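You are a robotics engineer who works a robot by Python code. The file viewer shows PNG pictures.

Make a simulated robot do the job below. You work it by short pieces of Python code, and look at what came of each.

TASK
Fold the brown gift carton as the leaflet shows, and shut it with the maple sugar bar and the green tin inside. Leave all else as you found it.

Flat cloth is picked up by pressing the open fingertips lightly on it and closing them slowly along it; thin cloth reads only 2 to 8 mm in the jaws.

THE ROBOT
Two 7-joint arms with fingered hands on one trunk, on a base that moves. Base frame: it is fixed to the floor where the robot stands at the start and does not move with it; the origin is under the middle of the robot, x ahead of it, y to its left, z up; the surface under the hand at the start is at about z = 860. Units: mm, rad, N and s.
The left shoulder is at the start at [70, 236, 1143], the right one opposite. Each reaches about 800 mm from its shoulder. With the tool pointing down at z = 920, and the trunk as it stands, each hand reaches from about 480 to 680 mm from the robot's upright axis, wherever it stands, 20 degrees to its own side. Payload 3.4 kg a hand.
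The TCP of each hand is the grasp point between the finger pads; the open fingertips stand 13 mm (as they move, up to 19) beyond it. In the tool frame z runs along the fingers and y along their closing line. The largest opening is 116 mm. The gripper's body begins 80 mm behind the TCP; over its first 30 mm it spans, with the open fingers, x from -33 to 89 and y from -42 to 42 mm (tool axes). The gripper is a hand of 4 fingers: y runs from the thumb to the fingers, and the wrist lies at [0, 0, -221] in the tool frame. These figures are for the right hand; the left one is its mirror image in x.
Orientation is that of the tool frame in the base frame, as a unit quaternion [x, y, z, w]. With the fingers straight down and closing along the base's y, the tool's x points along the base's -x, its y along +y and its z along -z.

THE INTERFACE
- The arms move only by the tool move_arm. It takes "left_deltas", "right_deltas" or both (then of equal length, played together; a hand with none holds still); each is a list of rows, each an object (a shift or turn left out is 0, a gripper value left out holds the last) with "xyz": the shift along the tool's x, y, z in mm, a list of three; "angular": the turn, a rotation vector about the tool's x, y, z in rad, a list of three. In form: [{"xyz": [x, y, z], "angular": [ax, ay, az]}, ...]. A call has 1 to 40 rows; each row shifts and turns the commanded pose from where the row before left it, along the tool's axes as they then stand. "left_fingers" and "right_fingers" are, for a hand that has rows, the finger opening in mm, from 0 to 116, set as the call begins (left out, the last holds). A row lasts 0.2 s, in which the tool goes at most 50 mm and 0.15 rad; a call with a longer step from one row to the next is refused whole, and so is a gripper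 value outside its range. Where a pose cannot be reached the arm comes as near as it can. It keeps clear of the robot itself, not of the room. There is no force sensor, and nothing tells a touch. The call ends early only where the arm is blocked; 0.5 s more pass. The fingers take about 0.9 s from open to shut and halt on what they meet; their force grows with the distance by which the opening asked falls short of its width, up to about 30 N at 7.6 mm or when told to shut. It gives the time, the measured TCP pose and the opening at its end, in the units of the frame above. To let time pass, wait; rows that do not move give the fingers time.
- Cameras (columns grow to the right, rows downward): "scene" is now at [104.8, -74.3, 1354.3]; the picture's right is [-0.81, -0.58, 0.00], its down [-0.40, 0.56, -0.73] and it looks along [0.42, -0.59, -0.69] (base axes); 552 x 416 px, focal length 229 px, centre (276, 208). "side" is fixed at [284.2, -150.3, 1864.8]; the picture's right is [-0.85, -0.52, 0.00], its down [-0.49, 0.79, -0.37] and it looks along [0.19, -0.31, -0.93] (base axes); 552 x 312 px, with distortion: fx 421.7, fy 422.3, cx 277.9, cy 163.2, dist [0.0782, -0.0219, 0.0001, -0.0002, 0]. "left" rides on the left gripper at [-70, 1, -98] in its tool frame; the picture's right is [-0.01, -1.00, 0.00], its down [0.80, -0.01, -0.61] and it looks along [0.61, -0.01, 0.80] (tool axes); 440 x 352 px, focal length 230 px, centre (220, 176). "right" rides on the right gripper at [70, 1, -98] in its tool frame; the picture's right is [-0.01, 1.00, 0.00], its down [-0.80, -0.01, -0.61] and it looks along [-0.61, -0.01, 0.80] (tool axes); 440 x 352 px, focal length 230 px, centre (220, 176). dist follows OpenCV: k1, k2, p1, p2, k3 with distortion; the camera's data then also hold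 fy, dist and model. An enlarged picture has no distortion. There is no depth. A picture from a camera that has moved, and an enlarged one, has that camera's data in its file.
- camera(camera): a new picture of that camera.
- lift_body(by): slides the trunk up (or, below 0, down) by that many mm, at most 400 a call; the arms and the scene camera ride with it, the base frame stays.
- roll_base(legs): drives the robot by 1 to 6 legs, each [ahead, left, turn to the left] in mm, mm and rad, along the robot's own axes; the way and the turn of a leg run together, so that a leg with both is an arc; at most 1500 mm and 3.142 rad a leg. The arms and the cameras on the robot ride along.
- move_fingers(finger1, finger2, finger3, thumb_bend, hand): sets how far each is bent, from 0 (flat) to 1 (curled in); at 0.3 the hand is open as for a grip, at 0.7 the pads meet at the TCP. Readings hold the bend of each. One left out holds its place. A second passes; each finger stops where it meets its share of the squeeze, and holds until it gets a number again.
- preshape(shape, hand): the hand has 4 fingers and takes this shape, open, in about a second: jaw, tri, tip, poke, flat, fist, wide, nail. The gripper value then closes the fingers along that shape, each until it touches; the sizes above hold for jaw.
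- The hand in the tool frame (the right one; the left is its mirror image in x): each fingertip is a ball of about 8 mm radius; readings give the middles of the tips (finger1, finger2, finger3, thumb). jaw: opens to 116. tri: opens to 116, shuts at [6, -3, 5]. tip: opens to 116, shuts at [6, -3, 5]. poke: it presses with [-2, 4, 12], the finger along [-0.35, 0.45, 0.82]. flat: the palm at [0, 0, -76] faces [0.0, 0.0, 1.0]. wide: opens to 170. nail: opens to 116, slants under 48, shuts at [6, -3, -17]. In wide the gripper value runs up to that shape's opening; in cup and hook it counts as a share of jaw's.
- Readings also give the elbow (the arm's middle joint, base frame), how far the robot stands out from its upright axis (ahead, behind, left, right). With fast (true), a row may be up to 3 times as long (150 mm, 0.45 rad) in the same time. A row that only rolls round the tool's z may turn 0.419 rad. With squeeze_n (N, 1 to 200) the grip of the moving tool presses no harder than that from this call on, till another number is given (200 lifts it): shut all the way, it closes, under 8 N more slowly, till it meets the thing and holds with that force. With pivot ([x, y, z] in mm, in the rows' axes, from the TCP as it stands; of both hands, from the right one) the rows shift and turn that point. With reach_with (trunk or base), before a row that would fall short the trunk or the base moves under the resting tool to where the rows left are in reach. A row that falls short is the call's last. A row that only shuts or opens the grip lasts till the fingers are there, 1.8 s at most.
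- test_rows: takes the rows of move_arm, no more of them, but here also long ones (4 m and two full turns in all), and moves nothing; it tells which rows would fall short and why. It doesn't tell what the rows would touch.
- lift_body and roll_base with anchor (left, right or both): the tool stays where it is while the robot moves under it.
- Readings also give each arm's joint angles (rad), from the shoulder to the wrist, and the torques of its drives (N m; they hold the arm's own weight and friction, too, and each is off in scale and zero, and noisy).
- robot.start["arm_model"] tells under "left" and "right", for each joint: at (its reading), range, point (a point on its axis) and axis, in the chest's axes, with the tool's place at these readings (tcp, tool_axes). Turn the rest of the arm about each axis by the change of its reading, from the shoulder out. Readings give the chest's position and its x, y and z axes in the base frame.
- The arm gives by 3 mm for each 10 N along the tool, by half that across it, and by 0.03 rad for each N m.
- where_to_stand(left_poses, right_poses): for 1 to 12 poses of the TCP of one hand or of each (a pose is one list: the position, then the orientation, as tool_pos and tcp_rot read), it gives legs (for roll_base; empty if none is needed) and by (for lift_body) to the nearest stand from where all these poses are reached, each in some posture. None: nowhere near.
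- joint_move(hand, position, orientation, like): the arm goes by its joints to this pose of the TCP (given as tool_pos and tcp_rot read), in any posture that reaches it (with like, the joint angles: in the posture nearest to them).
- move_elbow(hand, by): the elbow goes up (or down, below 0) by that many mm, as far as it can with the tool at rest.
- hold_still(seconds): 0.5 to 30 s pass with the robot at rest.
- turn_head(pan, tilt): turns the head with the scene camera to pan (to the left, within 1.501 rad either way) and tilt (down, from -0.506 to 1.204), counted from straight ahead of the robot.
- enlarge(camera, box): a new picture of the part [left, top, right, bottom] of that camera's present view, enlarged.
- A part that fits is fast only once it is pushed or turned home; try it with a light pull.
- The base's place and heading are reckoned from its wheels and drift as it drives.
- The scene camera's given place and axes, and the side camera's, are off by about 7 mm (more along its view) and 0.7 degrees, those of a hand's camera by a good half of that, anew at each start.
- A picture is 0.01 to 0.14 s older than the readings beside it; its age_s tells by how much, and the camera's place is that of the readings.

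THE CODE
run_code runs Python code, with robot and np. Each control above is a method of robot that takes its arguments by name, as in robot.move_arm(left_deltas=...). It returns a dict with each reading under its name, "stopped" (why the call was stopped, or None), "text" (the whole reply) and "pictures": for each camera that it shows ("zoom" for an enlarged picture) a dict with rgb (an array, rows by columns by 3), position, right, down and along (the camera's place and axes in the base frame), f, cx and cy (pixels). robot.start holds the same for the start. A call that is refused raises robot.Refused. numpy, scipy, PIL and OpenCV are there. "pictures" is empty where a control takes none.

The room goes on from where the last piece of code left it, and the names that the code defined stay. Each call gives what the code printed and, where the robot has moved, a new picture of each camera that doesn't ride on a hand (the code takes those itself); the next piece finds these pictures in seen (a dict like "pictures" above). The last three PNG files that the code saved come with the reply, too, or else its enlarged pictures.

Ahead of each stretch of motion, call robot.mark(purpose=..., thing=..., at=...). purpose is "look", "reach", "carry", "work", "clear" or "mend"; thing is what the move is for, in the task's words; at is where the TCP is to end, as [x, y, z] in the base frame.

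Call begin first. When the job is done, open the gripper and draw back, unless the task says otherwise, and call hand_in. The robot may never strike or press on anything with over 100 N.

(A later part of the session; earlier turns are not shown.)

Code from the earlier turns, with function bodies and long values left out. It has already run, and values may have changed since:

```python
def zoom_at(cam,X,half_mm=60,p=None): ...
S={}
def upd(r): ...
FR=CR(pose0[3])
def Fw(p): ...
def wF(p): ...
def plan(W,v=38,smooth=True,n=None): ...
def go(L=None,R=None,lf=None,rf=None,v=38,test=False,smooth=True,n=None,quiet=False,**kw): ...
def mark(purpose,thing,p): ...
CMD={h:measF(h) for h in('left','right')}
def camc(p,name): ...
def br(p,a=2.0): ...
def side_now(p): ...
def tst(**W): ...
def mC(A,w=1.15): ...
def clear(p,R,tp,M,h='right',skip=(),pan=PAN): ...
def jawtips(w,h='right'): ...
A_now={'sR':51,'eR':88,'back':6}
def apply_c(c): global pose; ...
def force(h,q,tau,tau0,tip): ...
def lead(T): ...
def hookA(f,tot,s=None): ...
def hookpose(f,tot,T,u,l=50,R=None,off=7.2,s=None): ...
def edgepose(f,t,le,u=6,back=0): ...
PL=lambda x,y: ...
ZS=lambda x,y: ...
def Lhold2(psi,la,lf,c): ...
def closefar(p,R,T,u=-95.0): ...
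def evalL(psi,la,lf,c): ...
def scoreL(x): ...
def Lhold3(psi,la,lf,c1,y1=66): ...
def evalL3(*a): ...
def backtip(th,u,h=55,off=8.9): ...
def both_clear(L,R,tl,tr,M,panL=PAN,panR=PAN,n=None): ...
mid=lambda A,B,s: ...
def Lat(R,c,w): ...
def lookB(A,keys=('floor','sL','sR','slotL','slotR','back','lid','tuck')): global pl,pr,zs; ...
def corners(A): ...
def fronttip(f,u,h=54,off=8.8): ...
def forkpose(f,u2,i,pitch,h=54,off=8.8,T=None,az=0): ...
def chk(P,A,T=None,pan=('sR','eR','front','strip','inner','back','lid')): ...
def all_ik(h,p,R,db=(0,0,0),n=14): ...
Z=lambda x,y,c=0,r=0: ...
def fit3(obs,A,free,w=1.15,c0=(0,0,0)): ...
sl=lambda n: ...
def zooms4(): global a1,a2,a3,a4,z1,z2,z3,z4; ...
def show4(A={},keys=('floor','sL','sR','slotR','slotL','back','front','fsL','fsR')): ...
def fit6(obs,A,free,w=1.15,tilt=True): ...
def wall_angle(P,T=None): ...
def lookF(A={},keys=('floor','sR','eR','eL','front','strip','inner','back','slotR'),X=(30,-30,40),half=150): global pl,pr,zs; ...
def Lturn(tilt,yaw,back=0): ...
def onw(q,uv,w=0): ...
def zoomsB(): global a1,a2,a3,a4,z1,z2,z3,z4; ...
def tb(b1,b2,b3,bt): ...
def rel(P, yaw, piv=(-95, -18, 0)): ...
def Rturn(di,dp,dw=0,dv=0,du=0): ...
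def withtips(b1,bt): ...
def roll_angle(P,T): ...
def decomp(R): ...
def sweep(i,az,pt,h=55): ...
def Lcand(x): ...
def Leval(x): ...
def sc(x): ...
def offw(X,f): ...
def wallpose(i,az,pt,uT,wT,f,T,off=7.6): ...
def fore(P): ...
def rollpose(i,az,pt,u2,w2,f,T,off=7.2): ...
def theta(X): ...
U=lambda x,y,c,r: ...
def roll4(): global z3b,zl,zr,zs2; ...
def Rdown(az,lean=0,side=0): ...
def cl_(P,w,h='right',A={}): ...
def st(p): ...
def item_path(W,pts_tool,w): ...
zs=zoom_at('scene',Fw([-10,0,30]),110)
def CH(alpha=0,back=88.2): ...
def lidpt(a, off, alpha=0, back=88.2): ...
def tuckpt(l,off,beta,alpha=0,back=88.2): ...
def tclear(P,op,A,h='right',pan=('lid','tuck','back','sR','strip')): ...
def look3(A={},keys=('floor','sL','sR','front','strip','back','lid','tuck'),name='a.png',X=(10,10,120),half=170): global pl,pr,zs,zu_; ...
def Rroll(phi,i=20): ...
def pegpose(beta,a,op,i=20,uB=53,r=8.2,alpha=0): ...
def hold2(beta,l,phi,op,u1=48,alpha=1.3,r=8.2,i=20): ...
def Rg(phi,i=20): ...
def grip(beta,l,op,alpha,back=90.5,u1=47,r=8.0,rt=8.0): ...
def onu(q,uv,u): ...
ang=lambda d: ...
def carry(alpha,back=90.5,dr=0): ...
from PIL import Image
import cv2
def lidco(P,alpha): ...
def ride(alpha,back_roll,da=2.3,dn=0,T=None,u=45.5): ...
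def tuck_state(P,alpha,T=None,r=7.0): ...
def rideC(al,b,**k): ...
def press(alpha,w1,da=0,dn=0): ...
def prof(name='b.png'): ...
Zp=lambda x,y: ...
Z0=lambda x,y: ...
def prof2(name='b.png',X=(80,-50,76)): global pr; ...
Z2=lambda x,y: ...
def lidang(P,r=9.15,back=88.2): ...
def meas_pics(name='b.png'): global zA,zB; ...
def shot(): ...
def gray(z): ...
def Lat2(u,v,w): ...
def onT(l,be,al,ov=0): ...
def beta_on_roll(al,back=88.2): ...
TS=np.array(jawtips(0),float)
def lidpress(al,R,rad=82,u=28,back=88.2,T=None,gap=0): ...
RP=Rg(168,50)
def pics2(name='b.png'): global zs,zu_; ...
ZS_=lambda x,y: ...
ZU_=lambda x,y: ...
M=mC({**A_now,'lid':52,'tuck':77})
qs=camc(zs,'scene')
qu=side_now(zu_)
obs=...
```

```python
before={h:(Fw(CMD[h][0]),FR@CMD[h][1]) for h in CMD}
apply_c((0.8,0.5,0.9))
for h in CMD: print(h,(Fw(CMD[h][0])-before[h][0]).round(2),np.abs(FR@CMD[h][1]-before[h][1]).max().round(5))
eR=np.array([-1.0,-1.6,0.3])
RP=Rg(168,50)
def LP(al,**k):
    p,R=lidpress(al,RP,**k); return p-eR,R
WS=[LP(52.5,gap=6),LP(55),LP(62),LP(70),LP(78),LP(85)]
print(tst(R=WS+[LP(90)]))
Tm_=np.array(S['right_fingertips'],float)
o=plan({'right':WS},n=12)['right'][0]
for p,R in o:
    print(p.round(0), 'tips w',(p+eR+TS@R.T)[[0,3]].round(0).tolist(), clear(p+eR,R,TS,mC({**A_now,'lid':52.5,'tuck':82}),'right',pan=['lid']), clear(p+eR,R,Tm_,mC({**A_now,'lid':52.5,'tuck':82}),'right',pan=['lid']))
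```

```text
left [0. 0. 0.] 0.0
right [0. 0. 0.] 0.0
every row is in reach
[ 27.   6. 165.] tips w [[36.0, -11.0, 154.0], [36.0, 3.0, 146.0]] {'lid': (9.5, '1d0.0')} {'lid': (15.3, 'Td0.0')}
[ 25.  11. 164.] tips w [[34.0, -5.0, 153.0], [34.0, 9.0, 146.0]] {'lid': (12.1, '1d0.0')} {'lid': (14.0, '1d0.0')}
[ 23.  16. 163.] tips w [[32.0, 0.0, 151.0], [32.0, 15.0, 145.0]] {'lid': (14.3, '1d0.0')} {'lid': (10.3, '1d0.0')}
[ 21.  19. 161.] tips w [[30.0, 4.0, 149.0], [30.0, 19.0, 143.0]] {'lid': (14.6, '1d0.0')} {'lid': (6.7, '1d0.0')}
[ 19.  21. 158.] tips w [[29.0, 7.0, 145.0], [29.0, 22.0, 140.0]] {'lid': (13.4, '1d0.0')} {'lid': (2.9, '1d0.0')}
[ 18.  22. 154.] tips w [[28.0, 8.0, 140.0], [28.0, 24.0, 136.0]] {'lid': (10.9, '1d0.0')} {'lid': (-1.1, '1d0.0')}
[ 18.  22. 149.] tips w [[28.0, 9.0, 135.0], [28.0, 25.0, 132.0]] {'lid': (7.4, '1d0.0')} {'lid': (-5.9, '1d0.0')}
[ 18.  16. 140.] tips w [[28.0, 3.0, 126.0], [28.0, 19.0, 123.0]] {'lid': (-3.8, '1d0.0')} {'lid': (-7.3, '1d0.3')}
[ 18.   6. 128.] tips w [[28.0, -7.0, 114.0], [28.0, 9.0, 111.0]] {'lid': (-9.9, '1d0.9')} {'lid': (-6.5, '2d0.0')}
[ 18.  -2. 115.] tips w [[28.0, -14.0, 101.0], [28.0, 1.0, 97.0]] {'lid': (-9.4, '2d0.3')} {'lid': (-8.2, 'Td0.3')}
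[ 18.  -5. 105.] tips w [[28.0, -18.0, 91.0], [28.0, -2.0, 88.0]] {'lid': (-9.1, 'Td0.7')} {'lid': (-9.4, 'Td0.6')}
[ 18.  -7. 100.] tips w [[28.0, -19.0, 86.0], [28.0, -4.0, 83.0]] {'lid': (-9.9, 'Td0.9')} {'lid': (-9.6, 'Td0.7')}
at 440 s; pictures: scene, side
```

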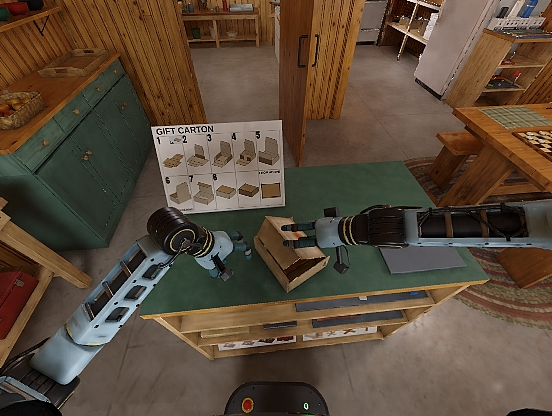

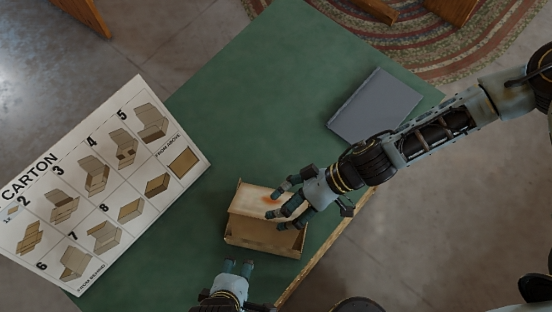

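```python
mark('mend','brown gift carton',WS[-1][0])
r=go(R=WS,rf=0,n=13)
print(S['right_fingertips'])
look3({'back':88.5,'lid':85,'tuck':45},X=(0,-20,70),half=150)
```

```text
t 443.2 13 rows
right pos [ 15.5  -8.4 100.8] err [-2.1 -1.9  0.8] rot [ 0.37 -0.07  0.29] w 0.0 bend [0.71, 0.71, 0.72, 0.7] elbow [361. 184. 431.]
   tips [[27.0, -18.3, 86.9], [-1.3, -12.4, 111.1], [-2.0, -4.3, 108.8], [27.7, -9.2, 87.0]]
   q [1.546, 0.677, -2.162, 1.983, 0.506, -0.511, -0.131] tau [8.73, -0.04, 4.56, 0.09, -0.2, 0.16, -0.1]
[[18.8, 7.0, 4.7], [-18.9, 5.9, 3.7], [-19.0, -2.5, 4.6], [18.1, -1.9, 2.7]]
at 443 s; pictures: scene, side, a.png
```

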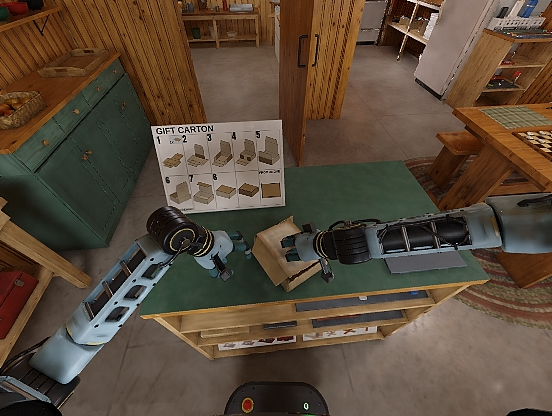

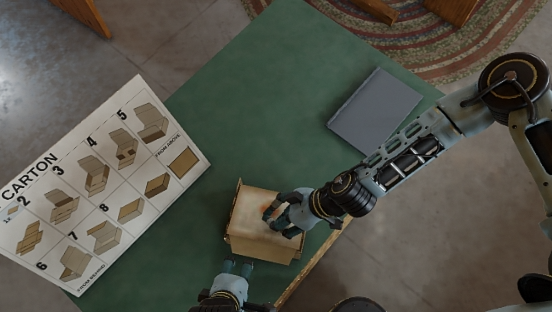

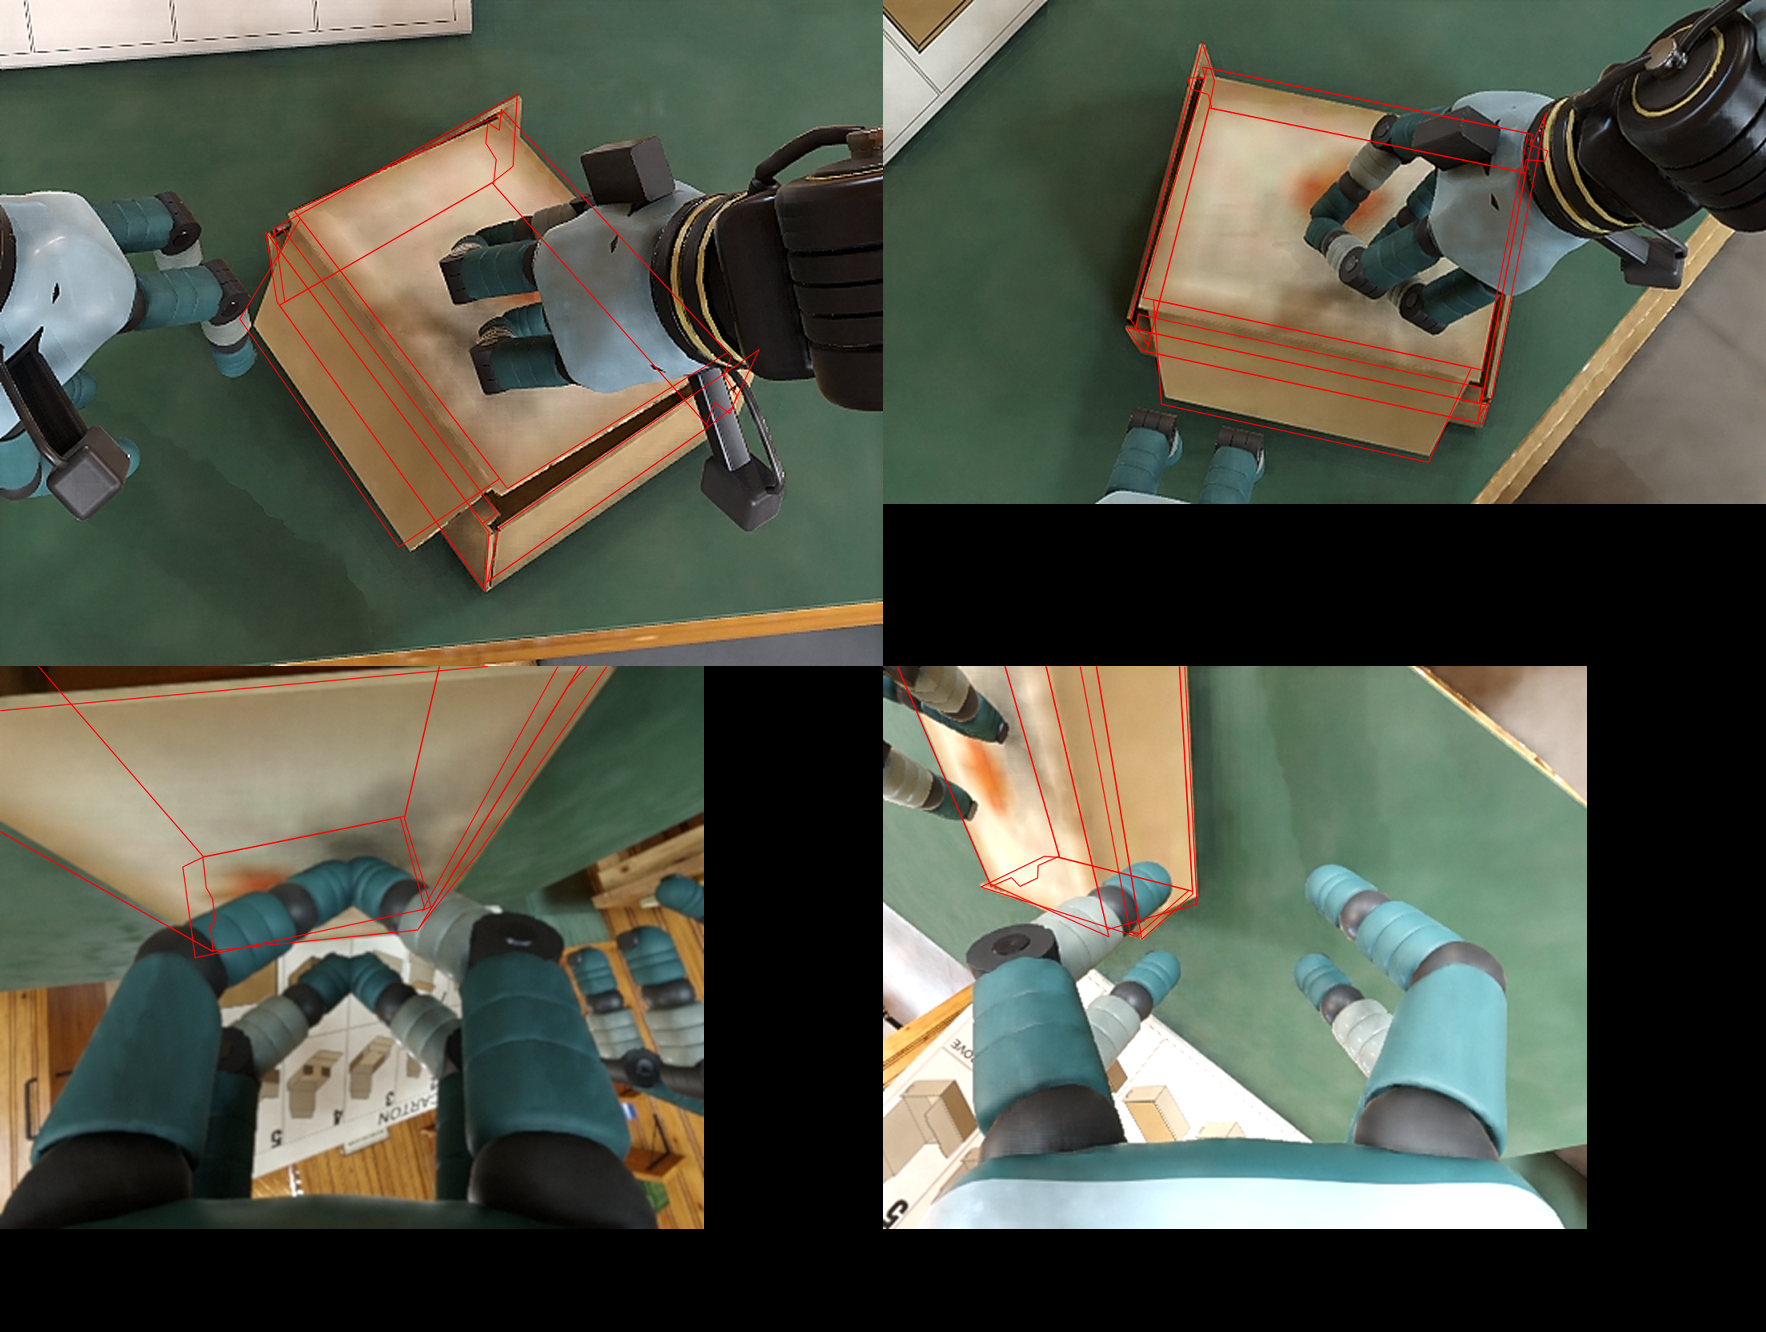

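```python
tau0=np.array(S['right_joint torques']); 
p,R=CMD['right']; Pn=(p+np.array([0,2.5,-8.5]),R)
mark('mend','brown gift carton',Pn[0])
r=go(R=[Pn],n=5)
print(S['right_fingertips'], force('right',S['right_joint angles'],S['right_joint torques'],tau0,[19,0,5]))
pics2()
```

```text
t 444.4 5 rows
right pos [16.2 -7.4 94.5] err [-1.5 -3.4  3. ] rot [0.15 0.02 0.38] w 0.0 bend [0.7, 0.71, 0.72, 0.7] elbow [362. 185. 427.]
   tips [[27.6, -17.4, 80.6], [-0.6, -11.4, 104.9], [-1.3, -3.3, 102.5], [28.3, -8.3, 80.7]]
   q [1.525, 0.677, -2.161, 1.965, 0.49, -0.497, -0.131] tau [6.48, 1.0, 1.67, -0.24, 0.09, -0.38, -0.15]
[[18.8, 7.0, 4.7], [-18.9, 5.9, 3.7], [-19.0, -2.5, 4.6], [18.1, -1.9, 2.7]] (array([ 2.3,  1.2, -4.3]), array([ 0.1, -0.3,  0.2, -0. ,  0.1, -0. ,  0. ]))
at 445 s; pictures: scene, side, b.png
```

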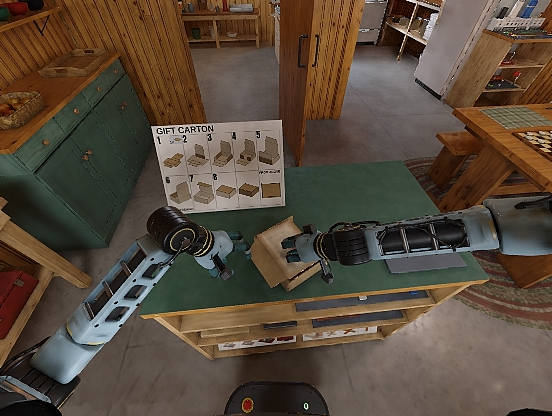

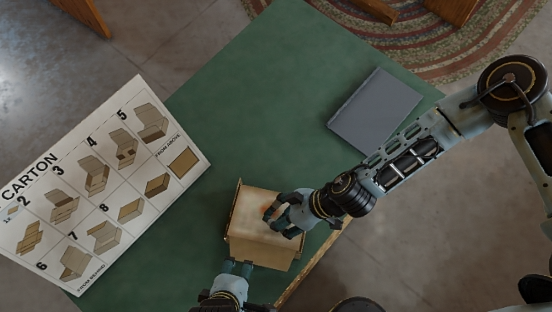

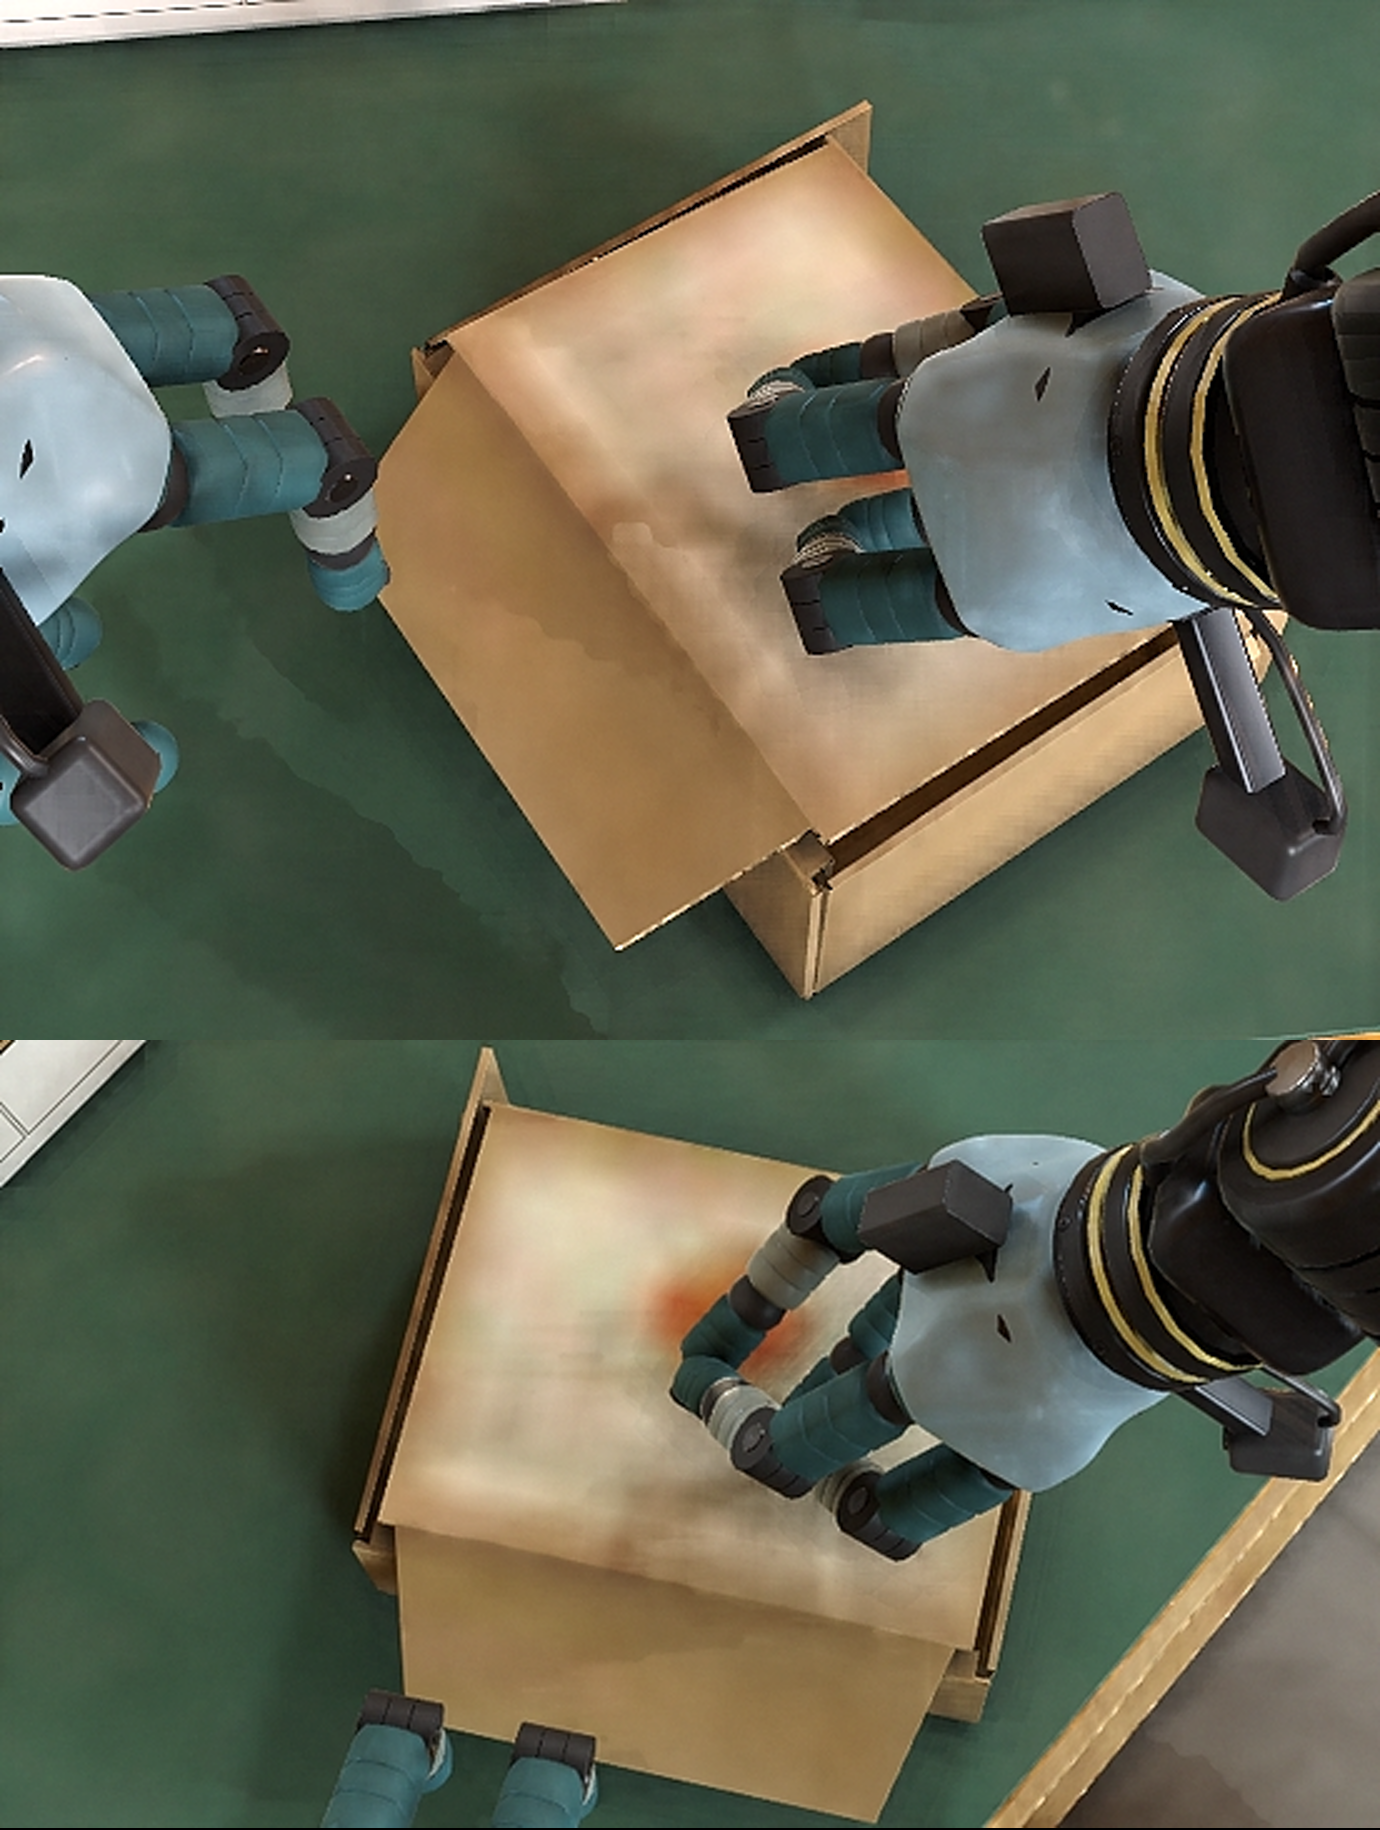

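```python
qs=camc(zs,'scene'); qu=side_now(zu_)
obs=[(qs,('lid',1),ZS_(447,336)),(qs,('lid',2),ZS_(824,843)),(qs,('lid',0),ZS_(828,140)),(qs,('tuck',2),ZS_(618,949)),
(qs,('front',1),ZS_(414,351)),(qs,('front',2),ZS_(813,890)),(qs,('front',3),ZS_(807,995)),(qs,('sL',2),ZS_(867,102)),
(qu,('lid',1),ZU_(382,1522)),(qu,('lid',2),ZU_(972,1650)),(qu,('lid',0),ZU_(493,1104)),(qu,('front',1),ZU_(354,1545)),(qu,('front',2),ZU_(991,1680)),(qu,('sL',2),ZU_(486,1047)),(qu,('tuck',2),ZU_(877,1822))]
x,MM_=fit6(obs,{**A_now,'lid':86,'tuck':25},['lid','tuck','back'],tilt=False)
print(wF(MM_['lid'][2]).round(1),wF(MM_['tuck'][2]).round(1))
```

```text
{'lid': 84.5, 'tuck': 33.8, 'back': 93.2} [0.  0.4 0.1 0.  0.  0. ] res [-0.6  1.2 -0.   0.2 -0.2 -0.  -0.6 -0.4 -1.1 -1.2  0.1  0.1 -0.1  0.2 -0.3 -1.   0.  -0.5  0.7 -0.5  0.   0.4  0.4 -0.2 -0.   0.6  1.  -0.7  0.3 -0.6]
[ 82.5 -60.4  69.9] [  66.  -106.6   41.6]
at 445 s; pictures: none, as the robot has not moved
```

```python
p,R=CMD['right']; Pn=(p+np.array([0,3.0,-4.5]),R)
mark('mend','brown gift carton',Pn[0])
r=go(R=[Pn],n=4)
print(S['right_fingertips'], force('right',S['right_joint angles'],S['right_joint torques'],tau0,[19,0,5]))
pics2()
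```

```text
t 445.7 4 rows
right pos [16.7 -5.1 91.1] err [-1.  -4.1  4.1] rot [0.01 0.03 0.31] w 0.0 bend [0.7, 0.71, 0.72, 0.7] elbow [362. 185. 426.]
   tips [[28.1, -15.1, 77.2], [-0.1, -9.0, 101.5], [-0.8, -0.9, 99.1], [28.8, -6.0, 77.3]]
   q [1.522, 0.681, -2.164, 1.953, 0.49, -0.482, -0.136] tau [5.41, 0.75, -0.44, -1.76, 0.29, -1.09, -0.26]
[[18.8, 7.0, 4.7], [-18.9, 5.9, 3.7], [-19.0, -2.5, 4.6], [18.1, -1.9, 2.7]] (array([  0. ,   2.5, -11. ]), array([-0.5,  0.4,  0.4, -0. , -0. ,  0. ,  0.1]))
at 446 s; pictures: scene, side, b.png
```

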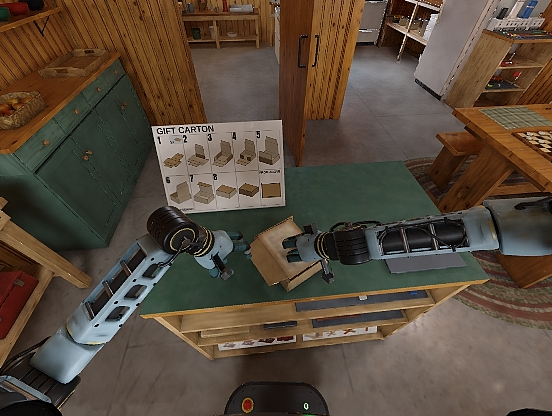

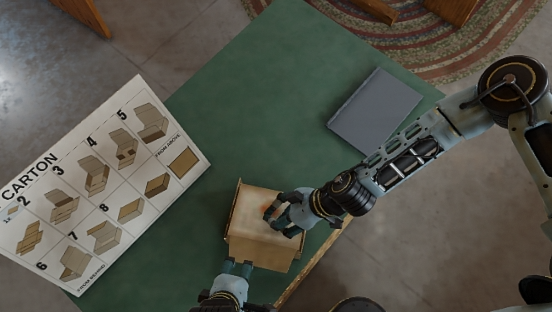

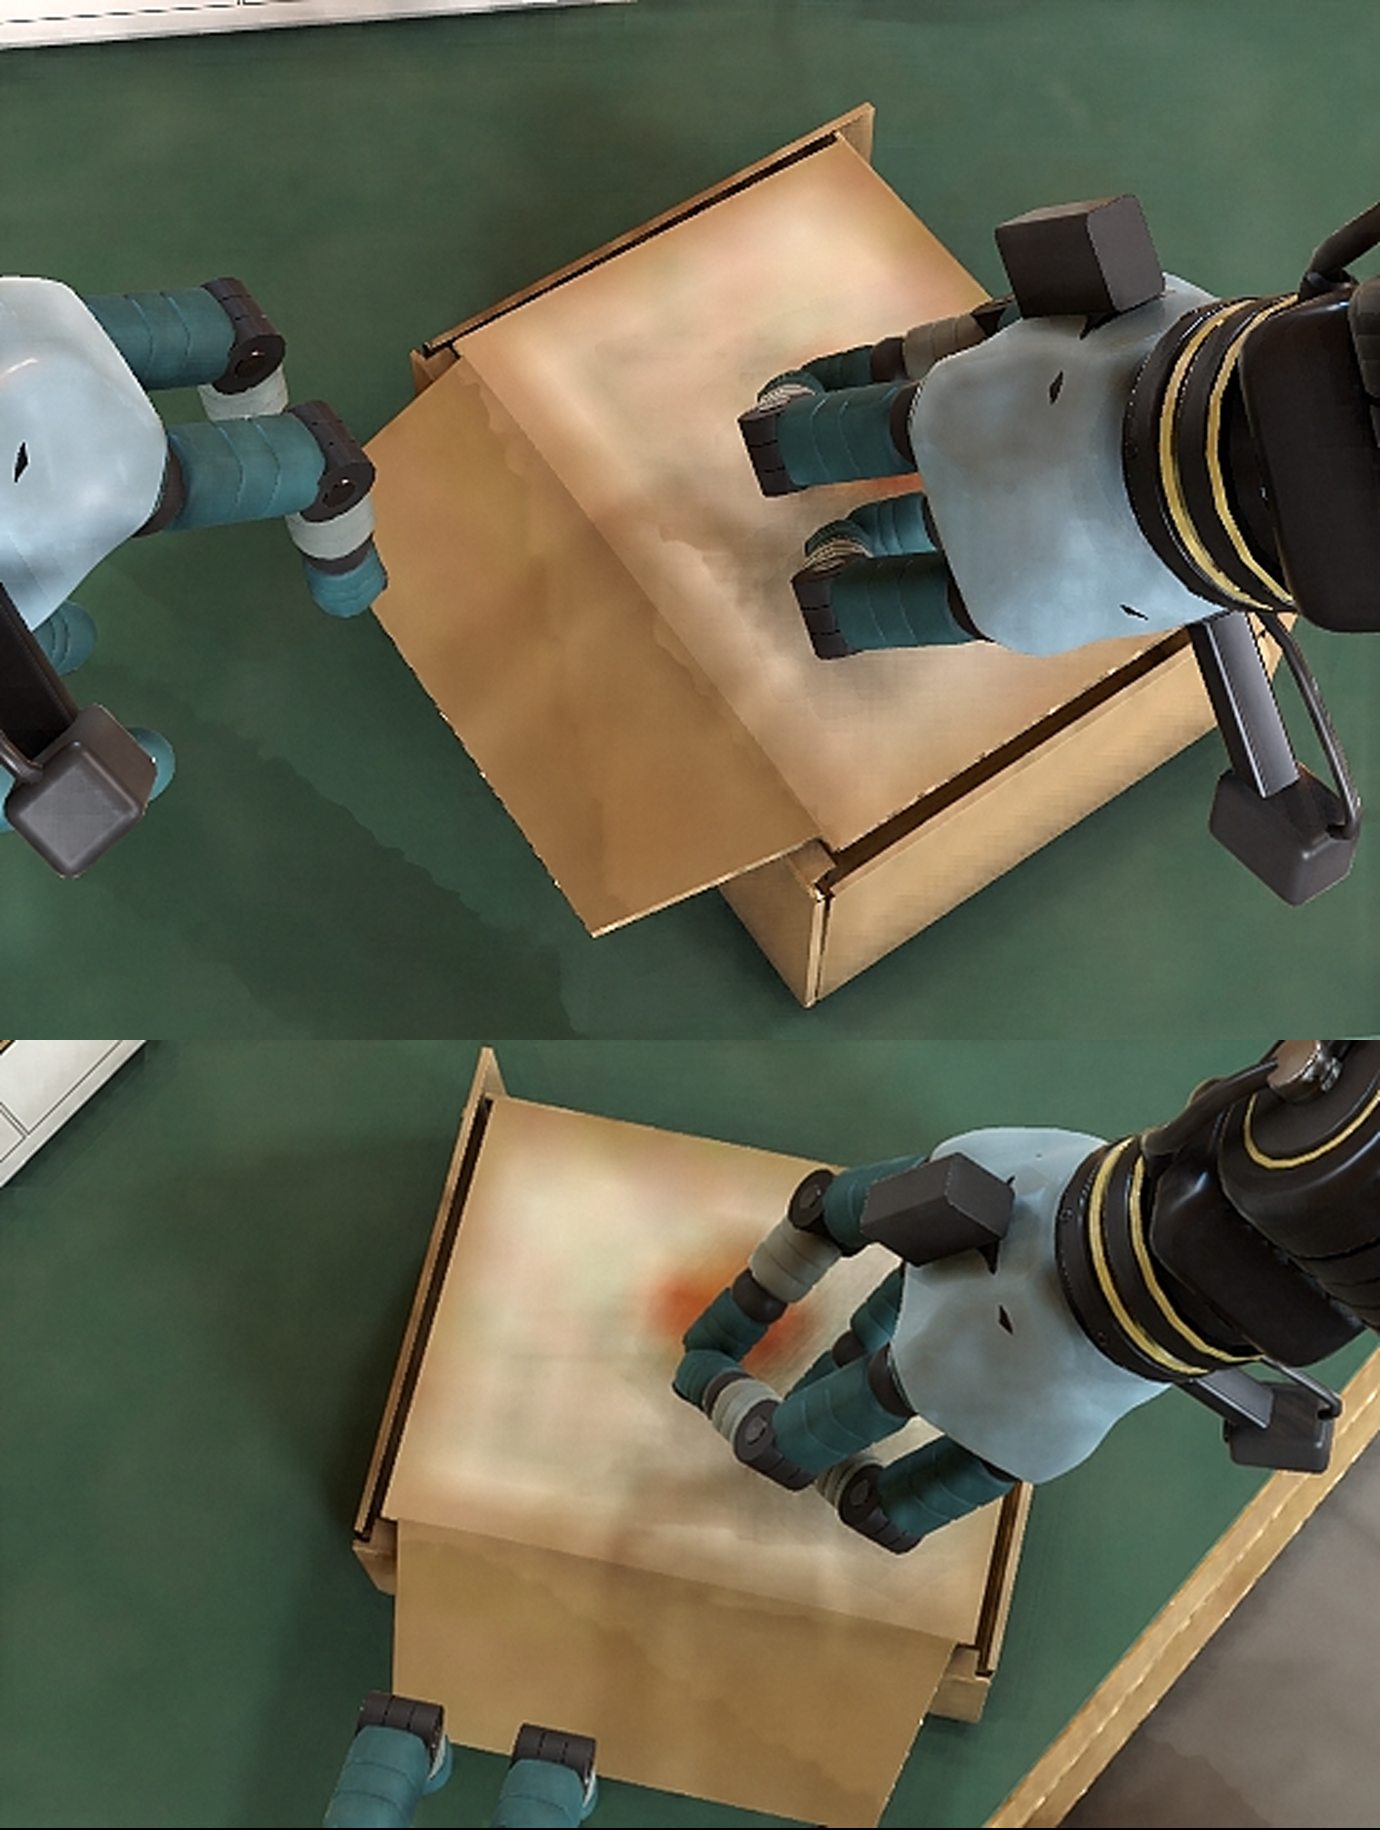

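```python
qs=camc(zs,'scene'); qu=side_now(zu_)
obs=[(qs,('lid',1),ZS_(453,343)),(qs,('lid',2),ZS_(833,851)),(qs,('lid',0),ZS_(838,136)),(qs,('tuck',2),ZS_(596,935)),
(qs,('front',1),ZS_(413,354)),(qs,('front',2),ZS_(816,897)),(qs,('front',3),ZS_(809,1003)),(qs,('sL',2),ZS_(869,105)),
(qu,('lid',1),ZU_(384,1516)),(qu,('lid',2),ZU_(974,1644)),(qu,('lid',0),ZU_(493,1097)),(qu,('front',1),ZU_(354,1545)),(qu,('front',2),ZU_(991,1680)),(qu,('sL',2),ZU_(486,1047))]
x,MM_=fit6(obs,{**A_now,'lid':86,'tuck':25},['lid','tuck','back'],tilt=False)
print(wF(MM_['lid'][2]).round(1),wF(MM_['tuck'][2]).round(1))
look3({'back':x[2],'lid':x[0],'tuck':x[1]},X=(0,-30,70),half=150)
```

```text
{'lid': 88.1, 'tuck': 8.3, 'back': 91.1} [-0.   0.5  0.1  0.   0.   0. ] res [-0.4  0.6  0.2 -0.3 -0.7  0.3 -0.2  0.1 -1.3 -1.3 -0.1 -0.1 -0.2  0.1 -0.4 -1.6  0.4 -0.4  0.5 -0.7  0.5  0.2  0.4 -0.1  0.   0.5  0.9 -0.6]
[ 82.5 -58.   66.9] [  66.  -111.7   59.9]
at 446 s; pictures: a.png
```

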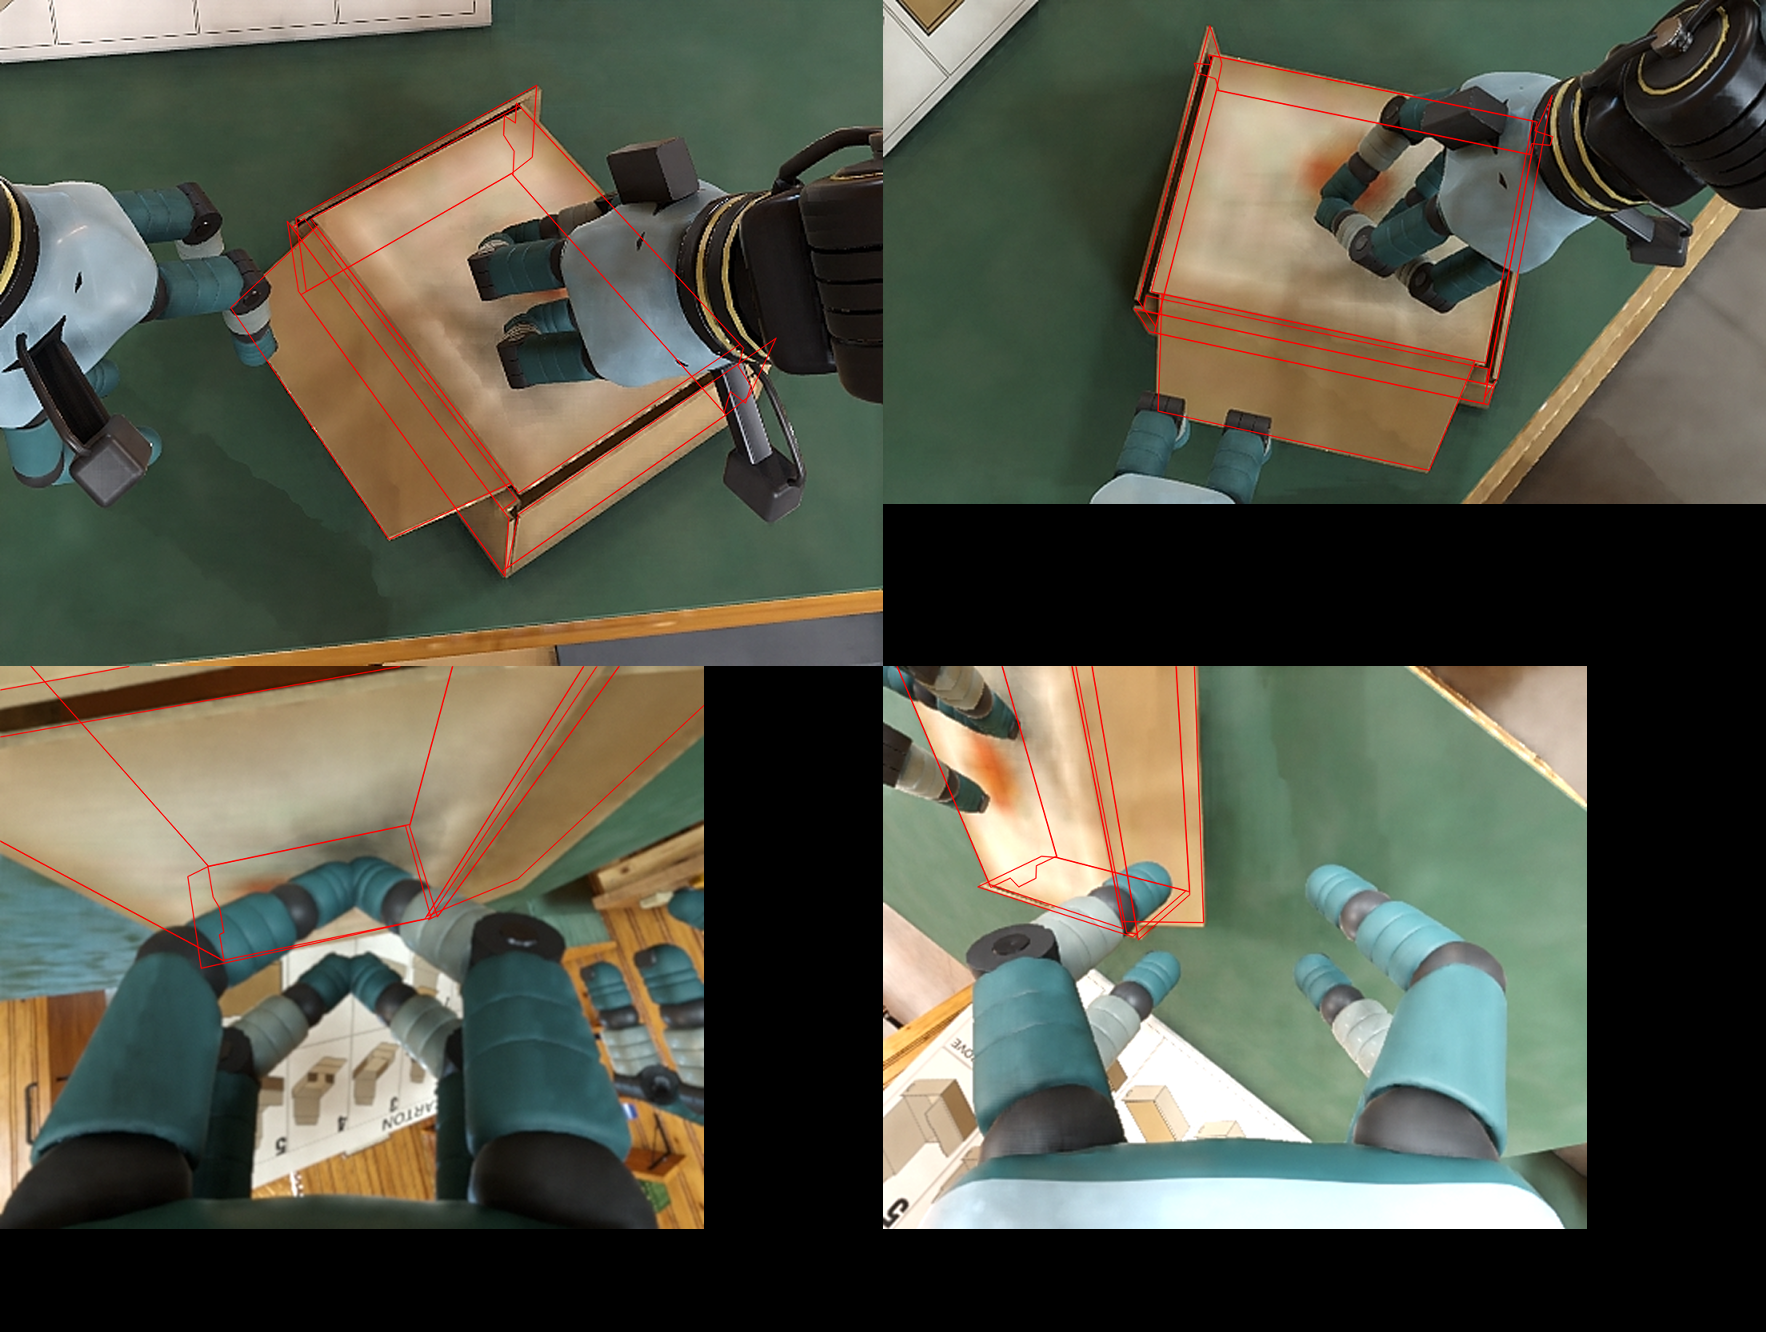

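```python
p,R=CMD['right']; Pn=(p+np.array([0,1.5,-2.0]),R)
mark('mend','brown gift carton',Pn[0])
r=go(R=[Pn],n=3)
print(force('right',S['right_joint angles'],S['right_joint torques'],tau0,[19,0,5]))
look3({'back':90,'lid':89.5,'tuck':0},X=(0,-30,70),half=150)
```

```text
t 446.5 3 rows
right pos [15.9 -3.7 91.4] err [-1.8 -4.2  6.4] rot [-0.1   0.05  0.34] w 0.0 bend [0.7, 0.71, 0.72, 0.71] elbow [362. 185. 426.]
   tips [[27.3, -13.8, 77.5], [-0.9, -7.7, 101.8], [-1.6, 0.4, 99.4], [27.3, -5.8, 77.1]]
   q [1.52, 0.679, -2.166, 1.946, 0.494, -0.475, -0.138] tau [4.68, 1.88, -2.3, -2.2, 0.47, -1.43, -0.29]
(array([  2.3,   3.9, -12.4]), array([-0.6,  0.1,  0.8,  0.1, -0. , -0.1,  0.1]))
at 447 s; pictures: scene, side, a.png
```

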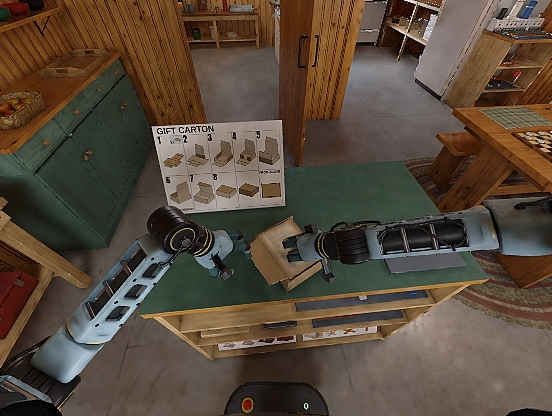

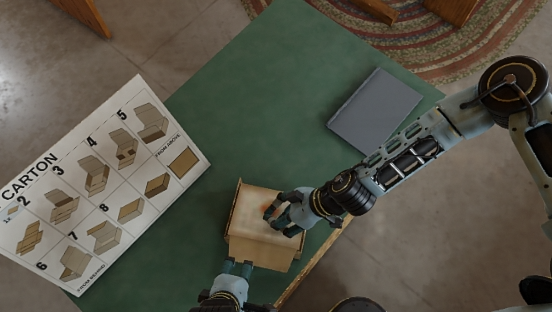

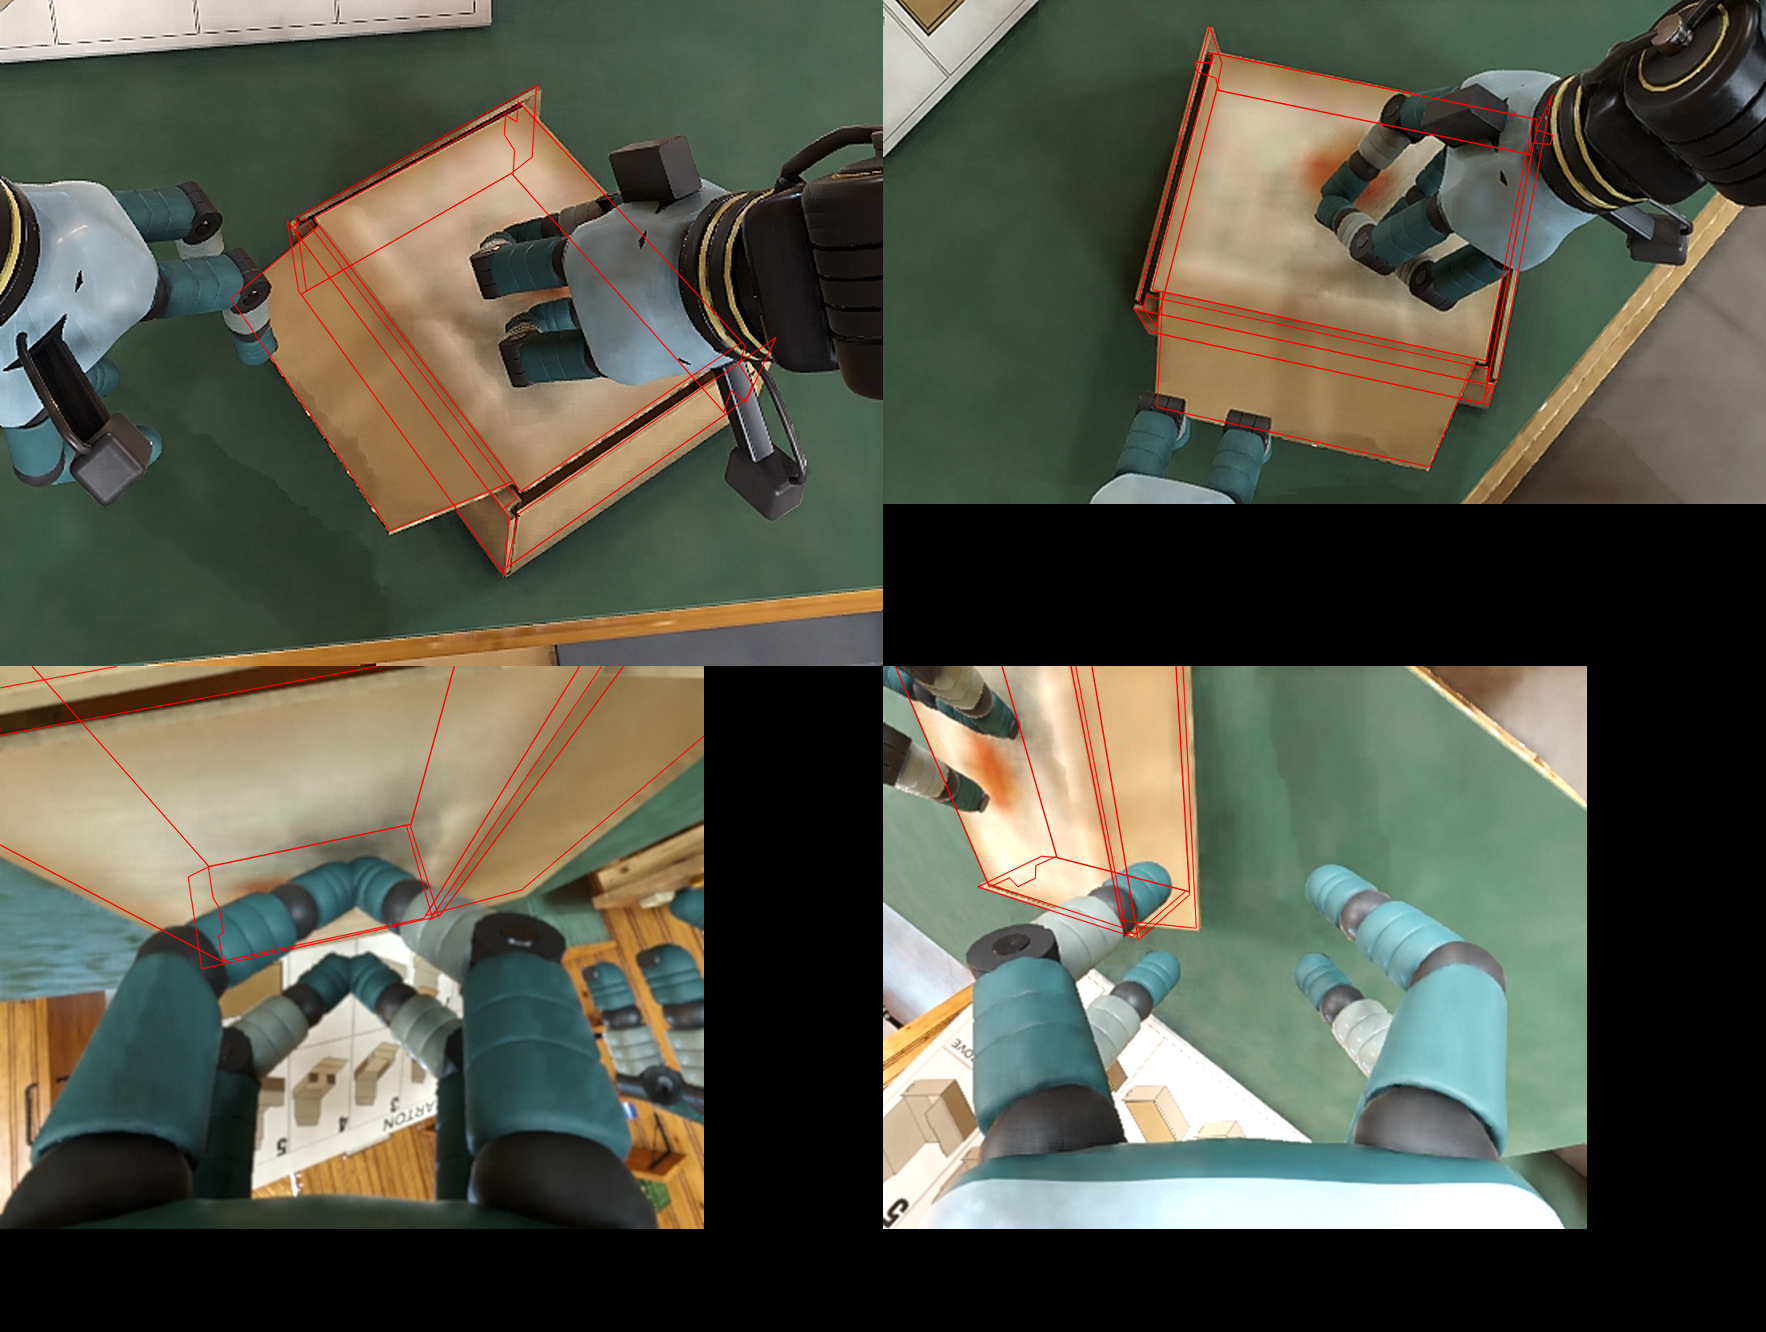

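```python
r=upd(robot.hold_still(seconds=15))
TS=np.array(S['right_fingertips'],float); print(TS)
eR=np.array([-1.6,-1.8,0.7])
def LP(al,rad,gap=1.7):
    p,R=lidpress(al,RP,rad=rad,u=27.5,T=TS,gap=gap); return p-eR,R
WU=[LP(88,77.5),LP(80,78.5),LP(71,80),LP(62.5,81)]
print([w[0].round(1) for w in WU],CMD['right'][0].round(1),tst(R=WU))
mark('mend','brown gift carton',WU[-1][0])
r=go(R=WU,n=8)
look3({'back':88.2,'lid':62.5,'tuck':48},X=(0,-30,80),half=150)
```

```text
[[ 18.8   7.    4.7]
 [-18.9   5.9   3.7]
 [-19.   -2.5   4.6]
 [ 18.   -0.9   3.7]]
[array([17.7,  0.1, 94.5]), array([ 17.7,   2.2, 105.8]), array([ 17.7,   6.2, 118.2]), array([ 17.7,  12.3, 129.2])] [17.7  0.5 85. ] every row is in reach
t 463.7 8 rows
right pos [ 15.7  10.2 129.9] err [-2.  -2.1  0.8] rot [ 0.33 -0.07  0.18] w 0.0 bend [0.7, 0.71, 0.72, 0.71] elbow [374. 193. 458.]
   tips [[27.2, 0.2, 116.0], [-1.1, 6.2, 140.2], [-1.8, 14.3, 137.9], [27.2, 9.5, 116.2]]
   q [1.677, 0.723, -2.211, 2.023, 0.639, -0.471, -0.208] tau [10.26, -0.03, 5.28, 0.35, -0.2, 0.37, -0.11]
at 464 s; pictures: scene, side, a.png
```

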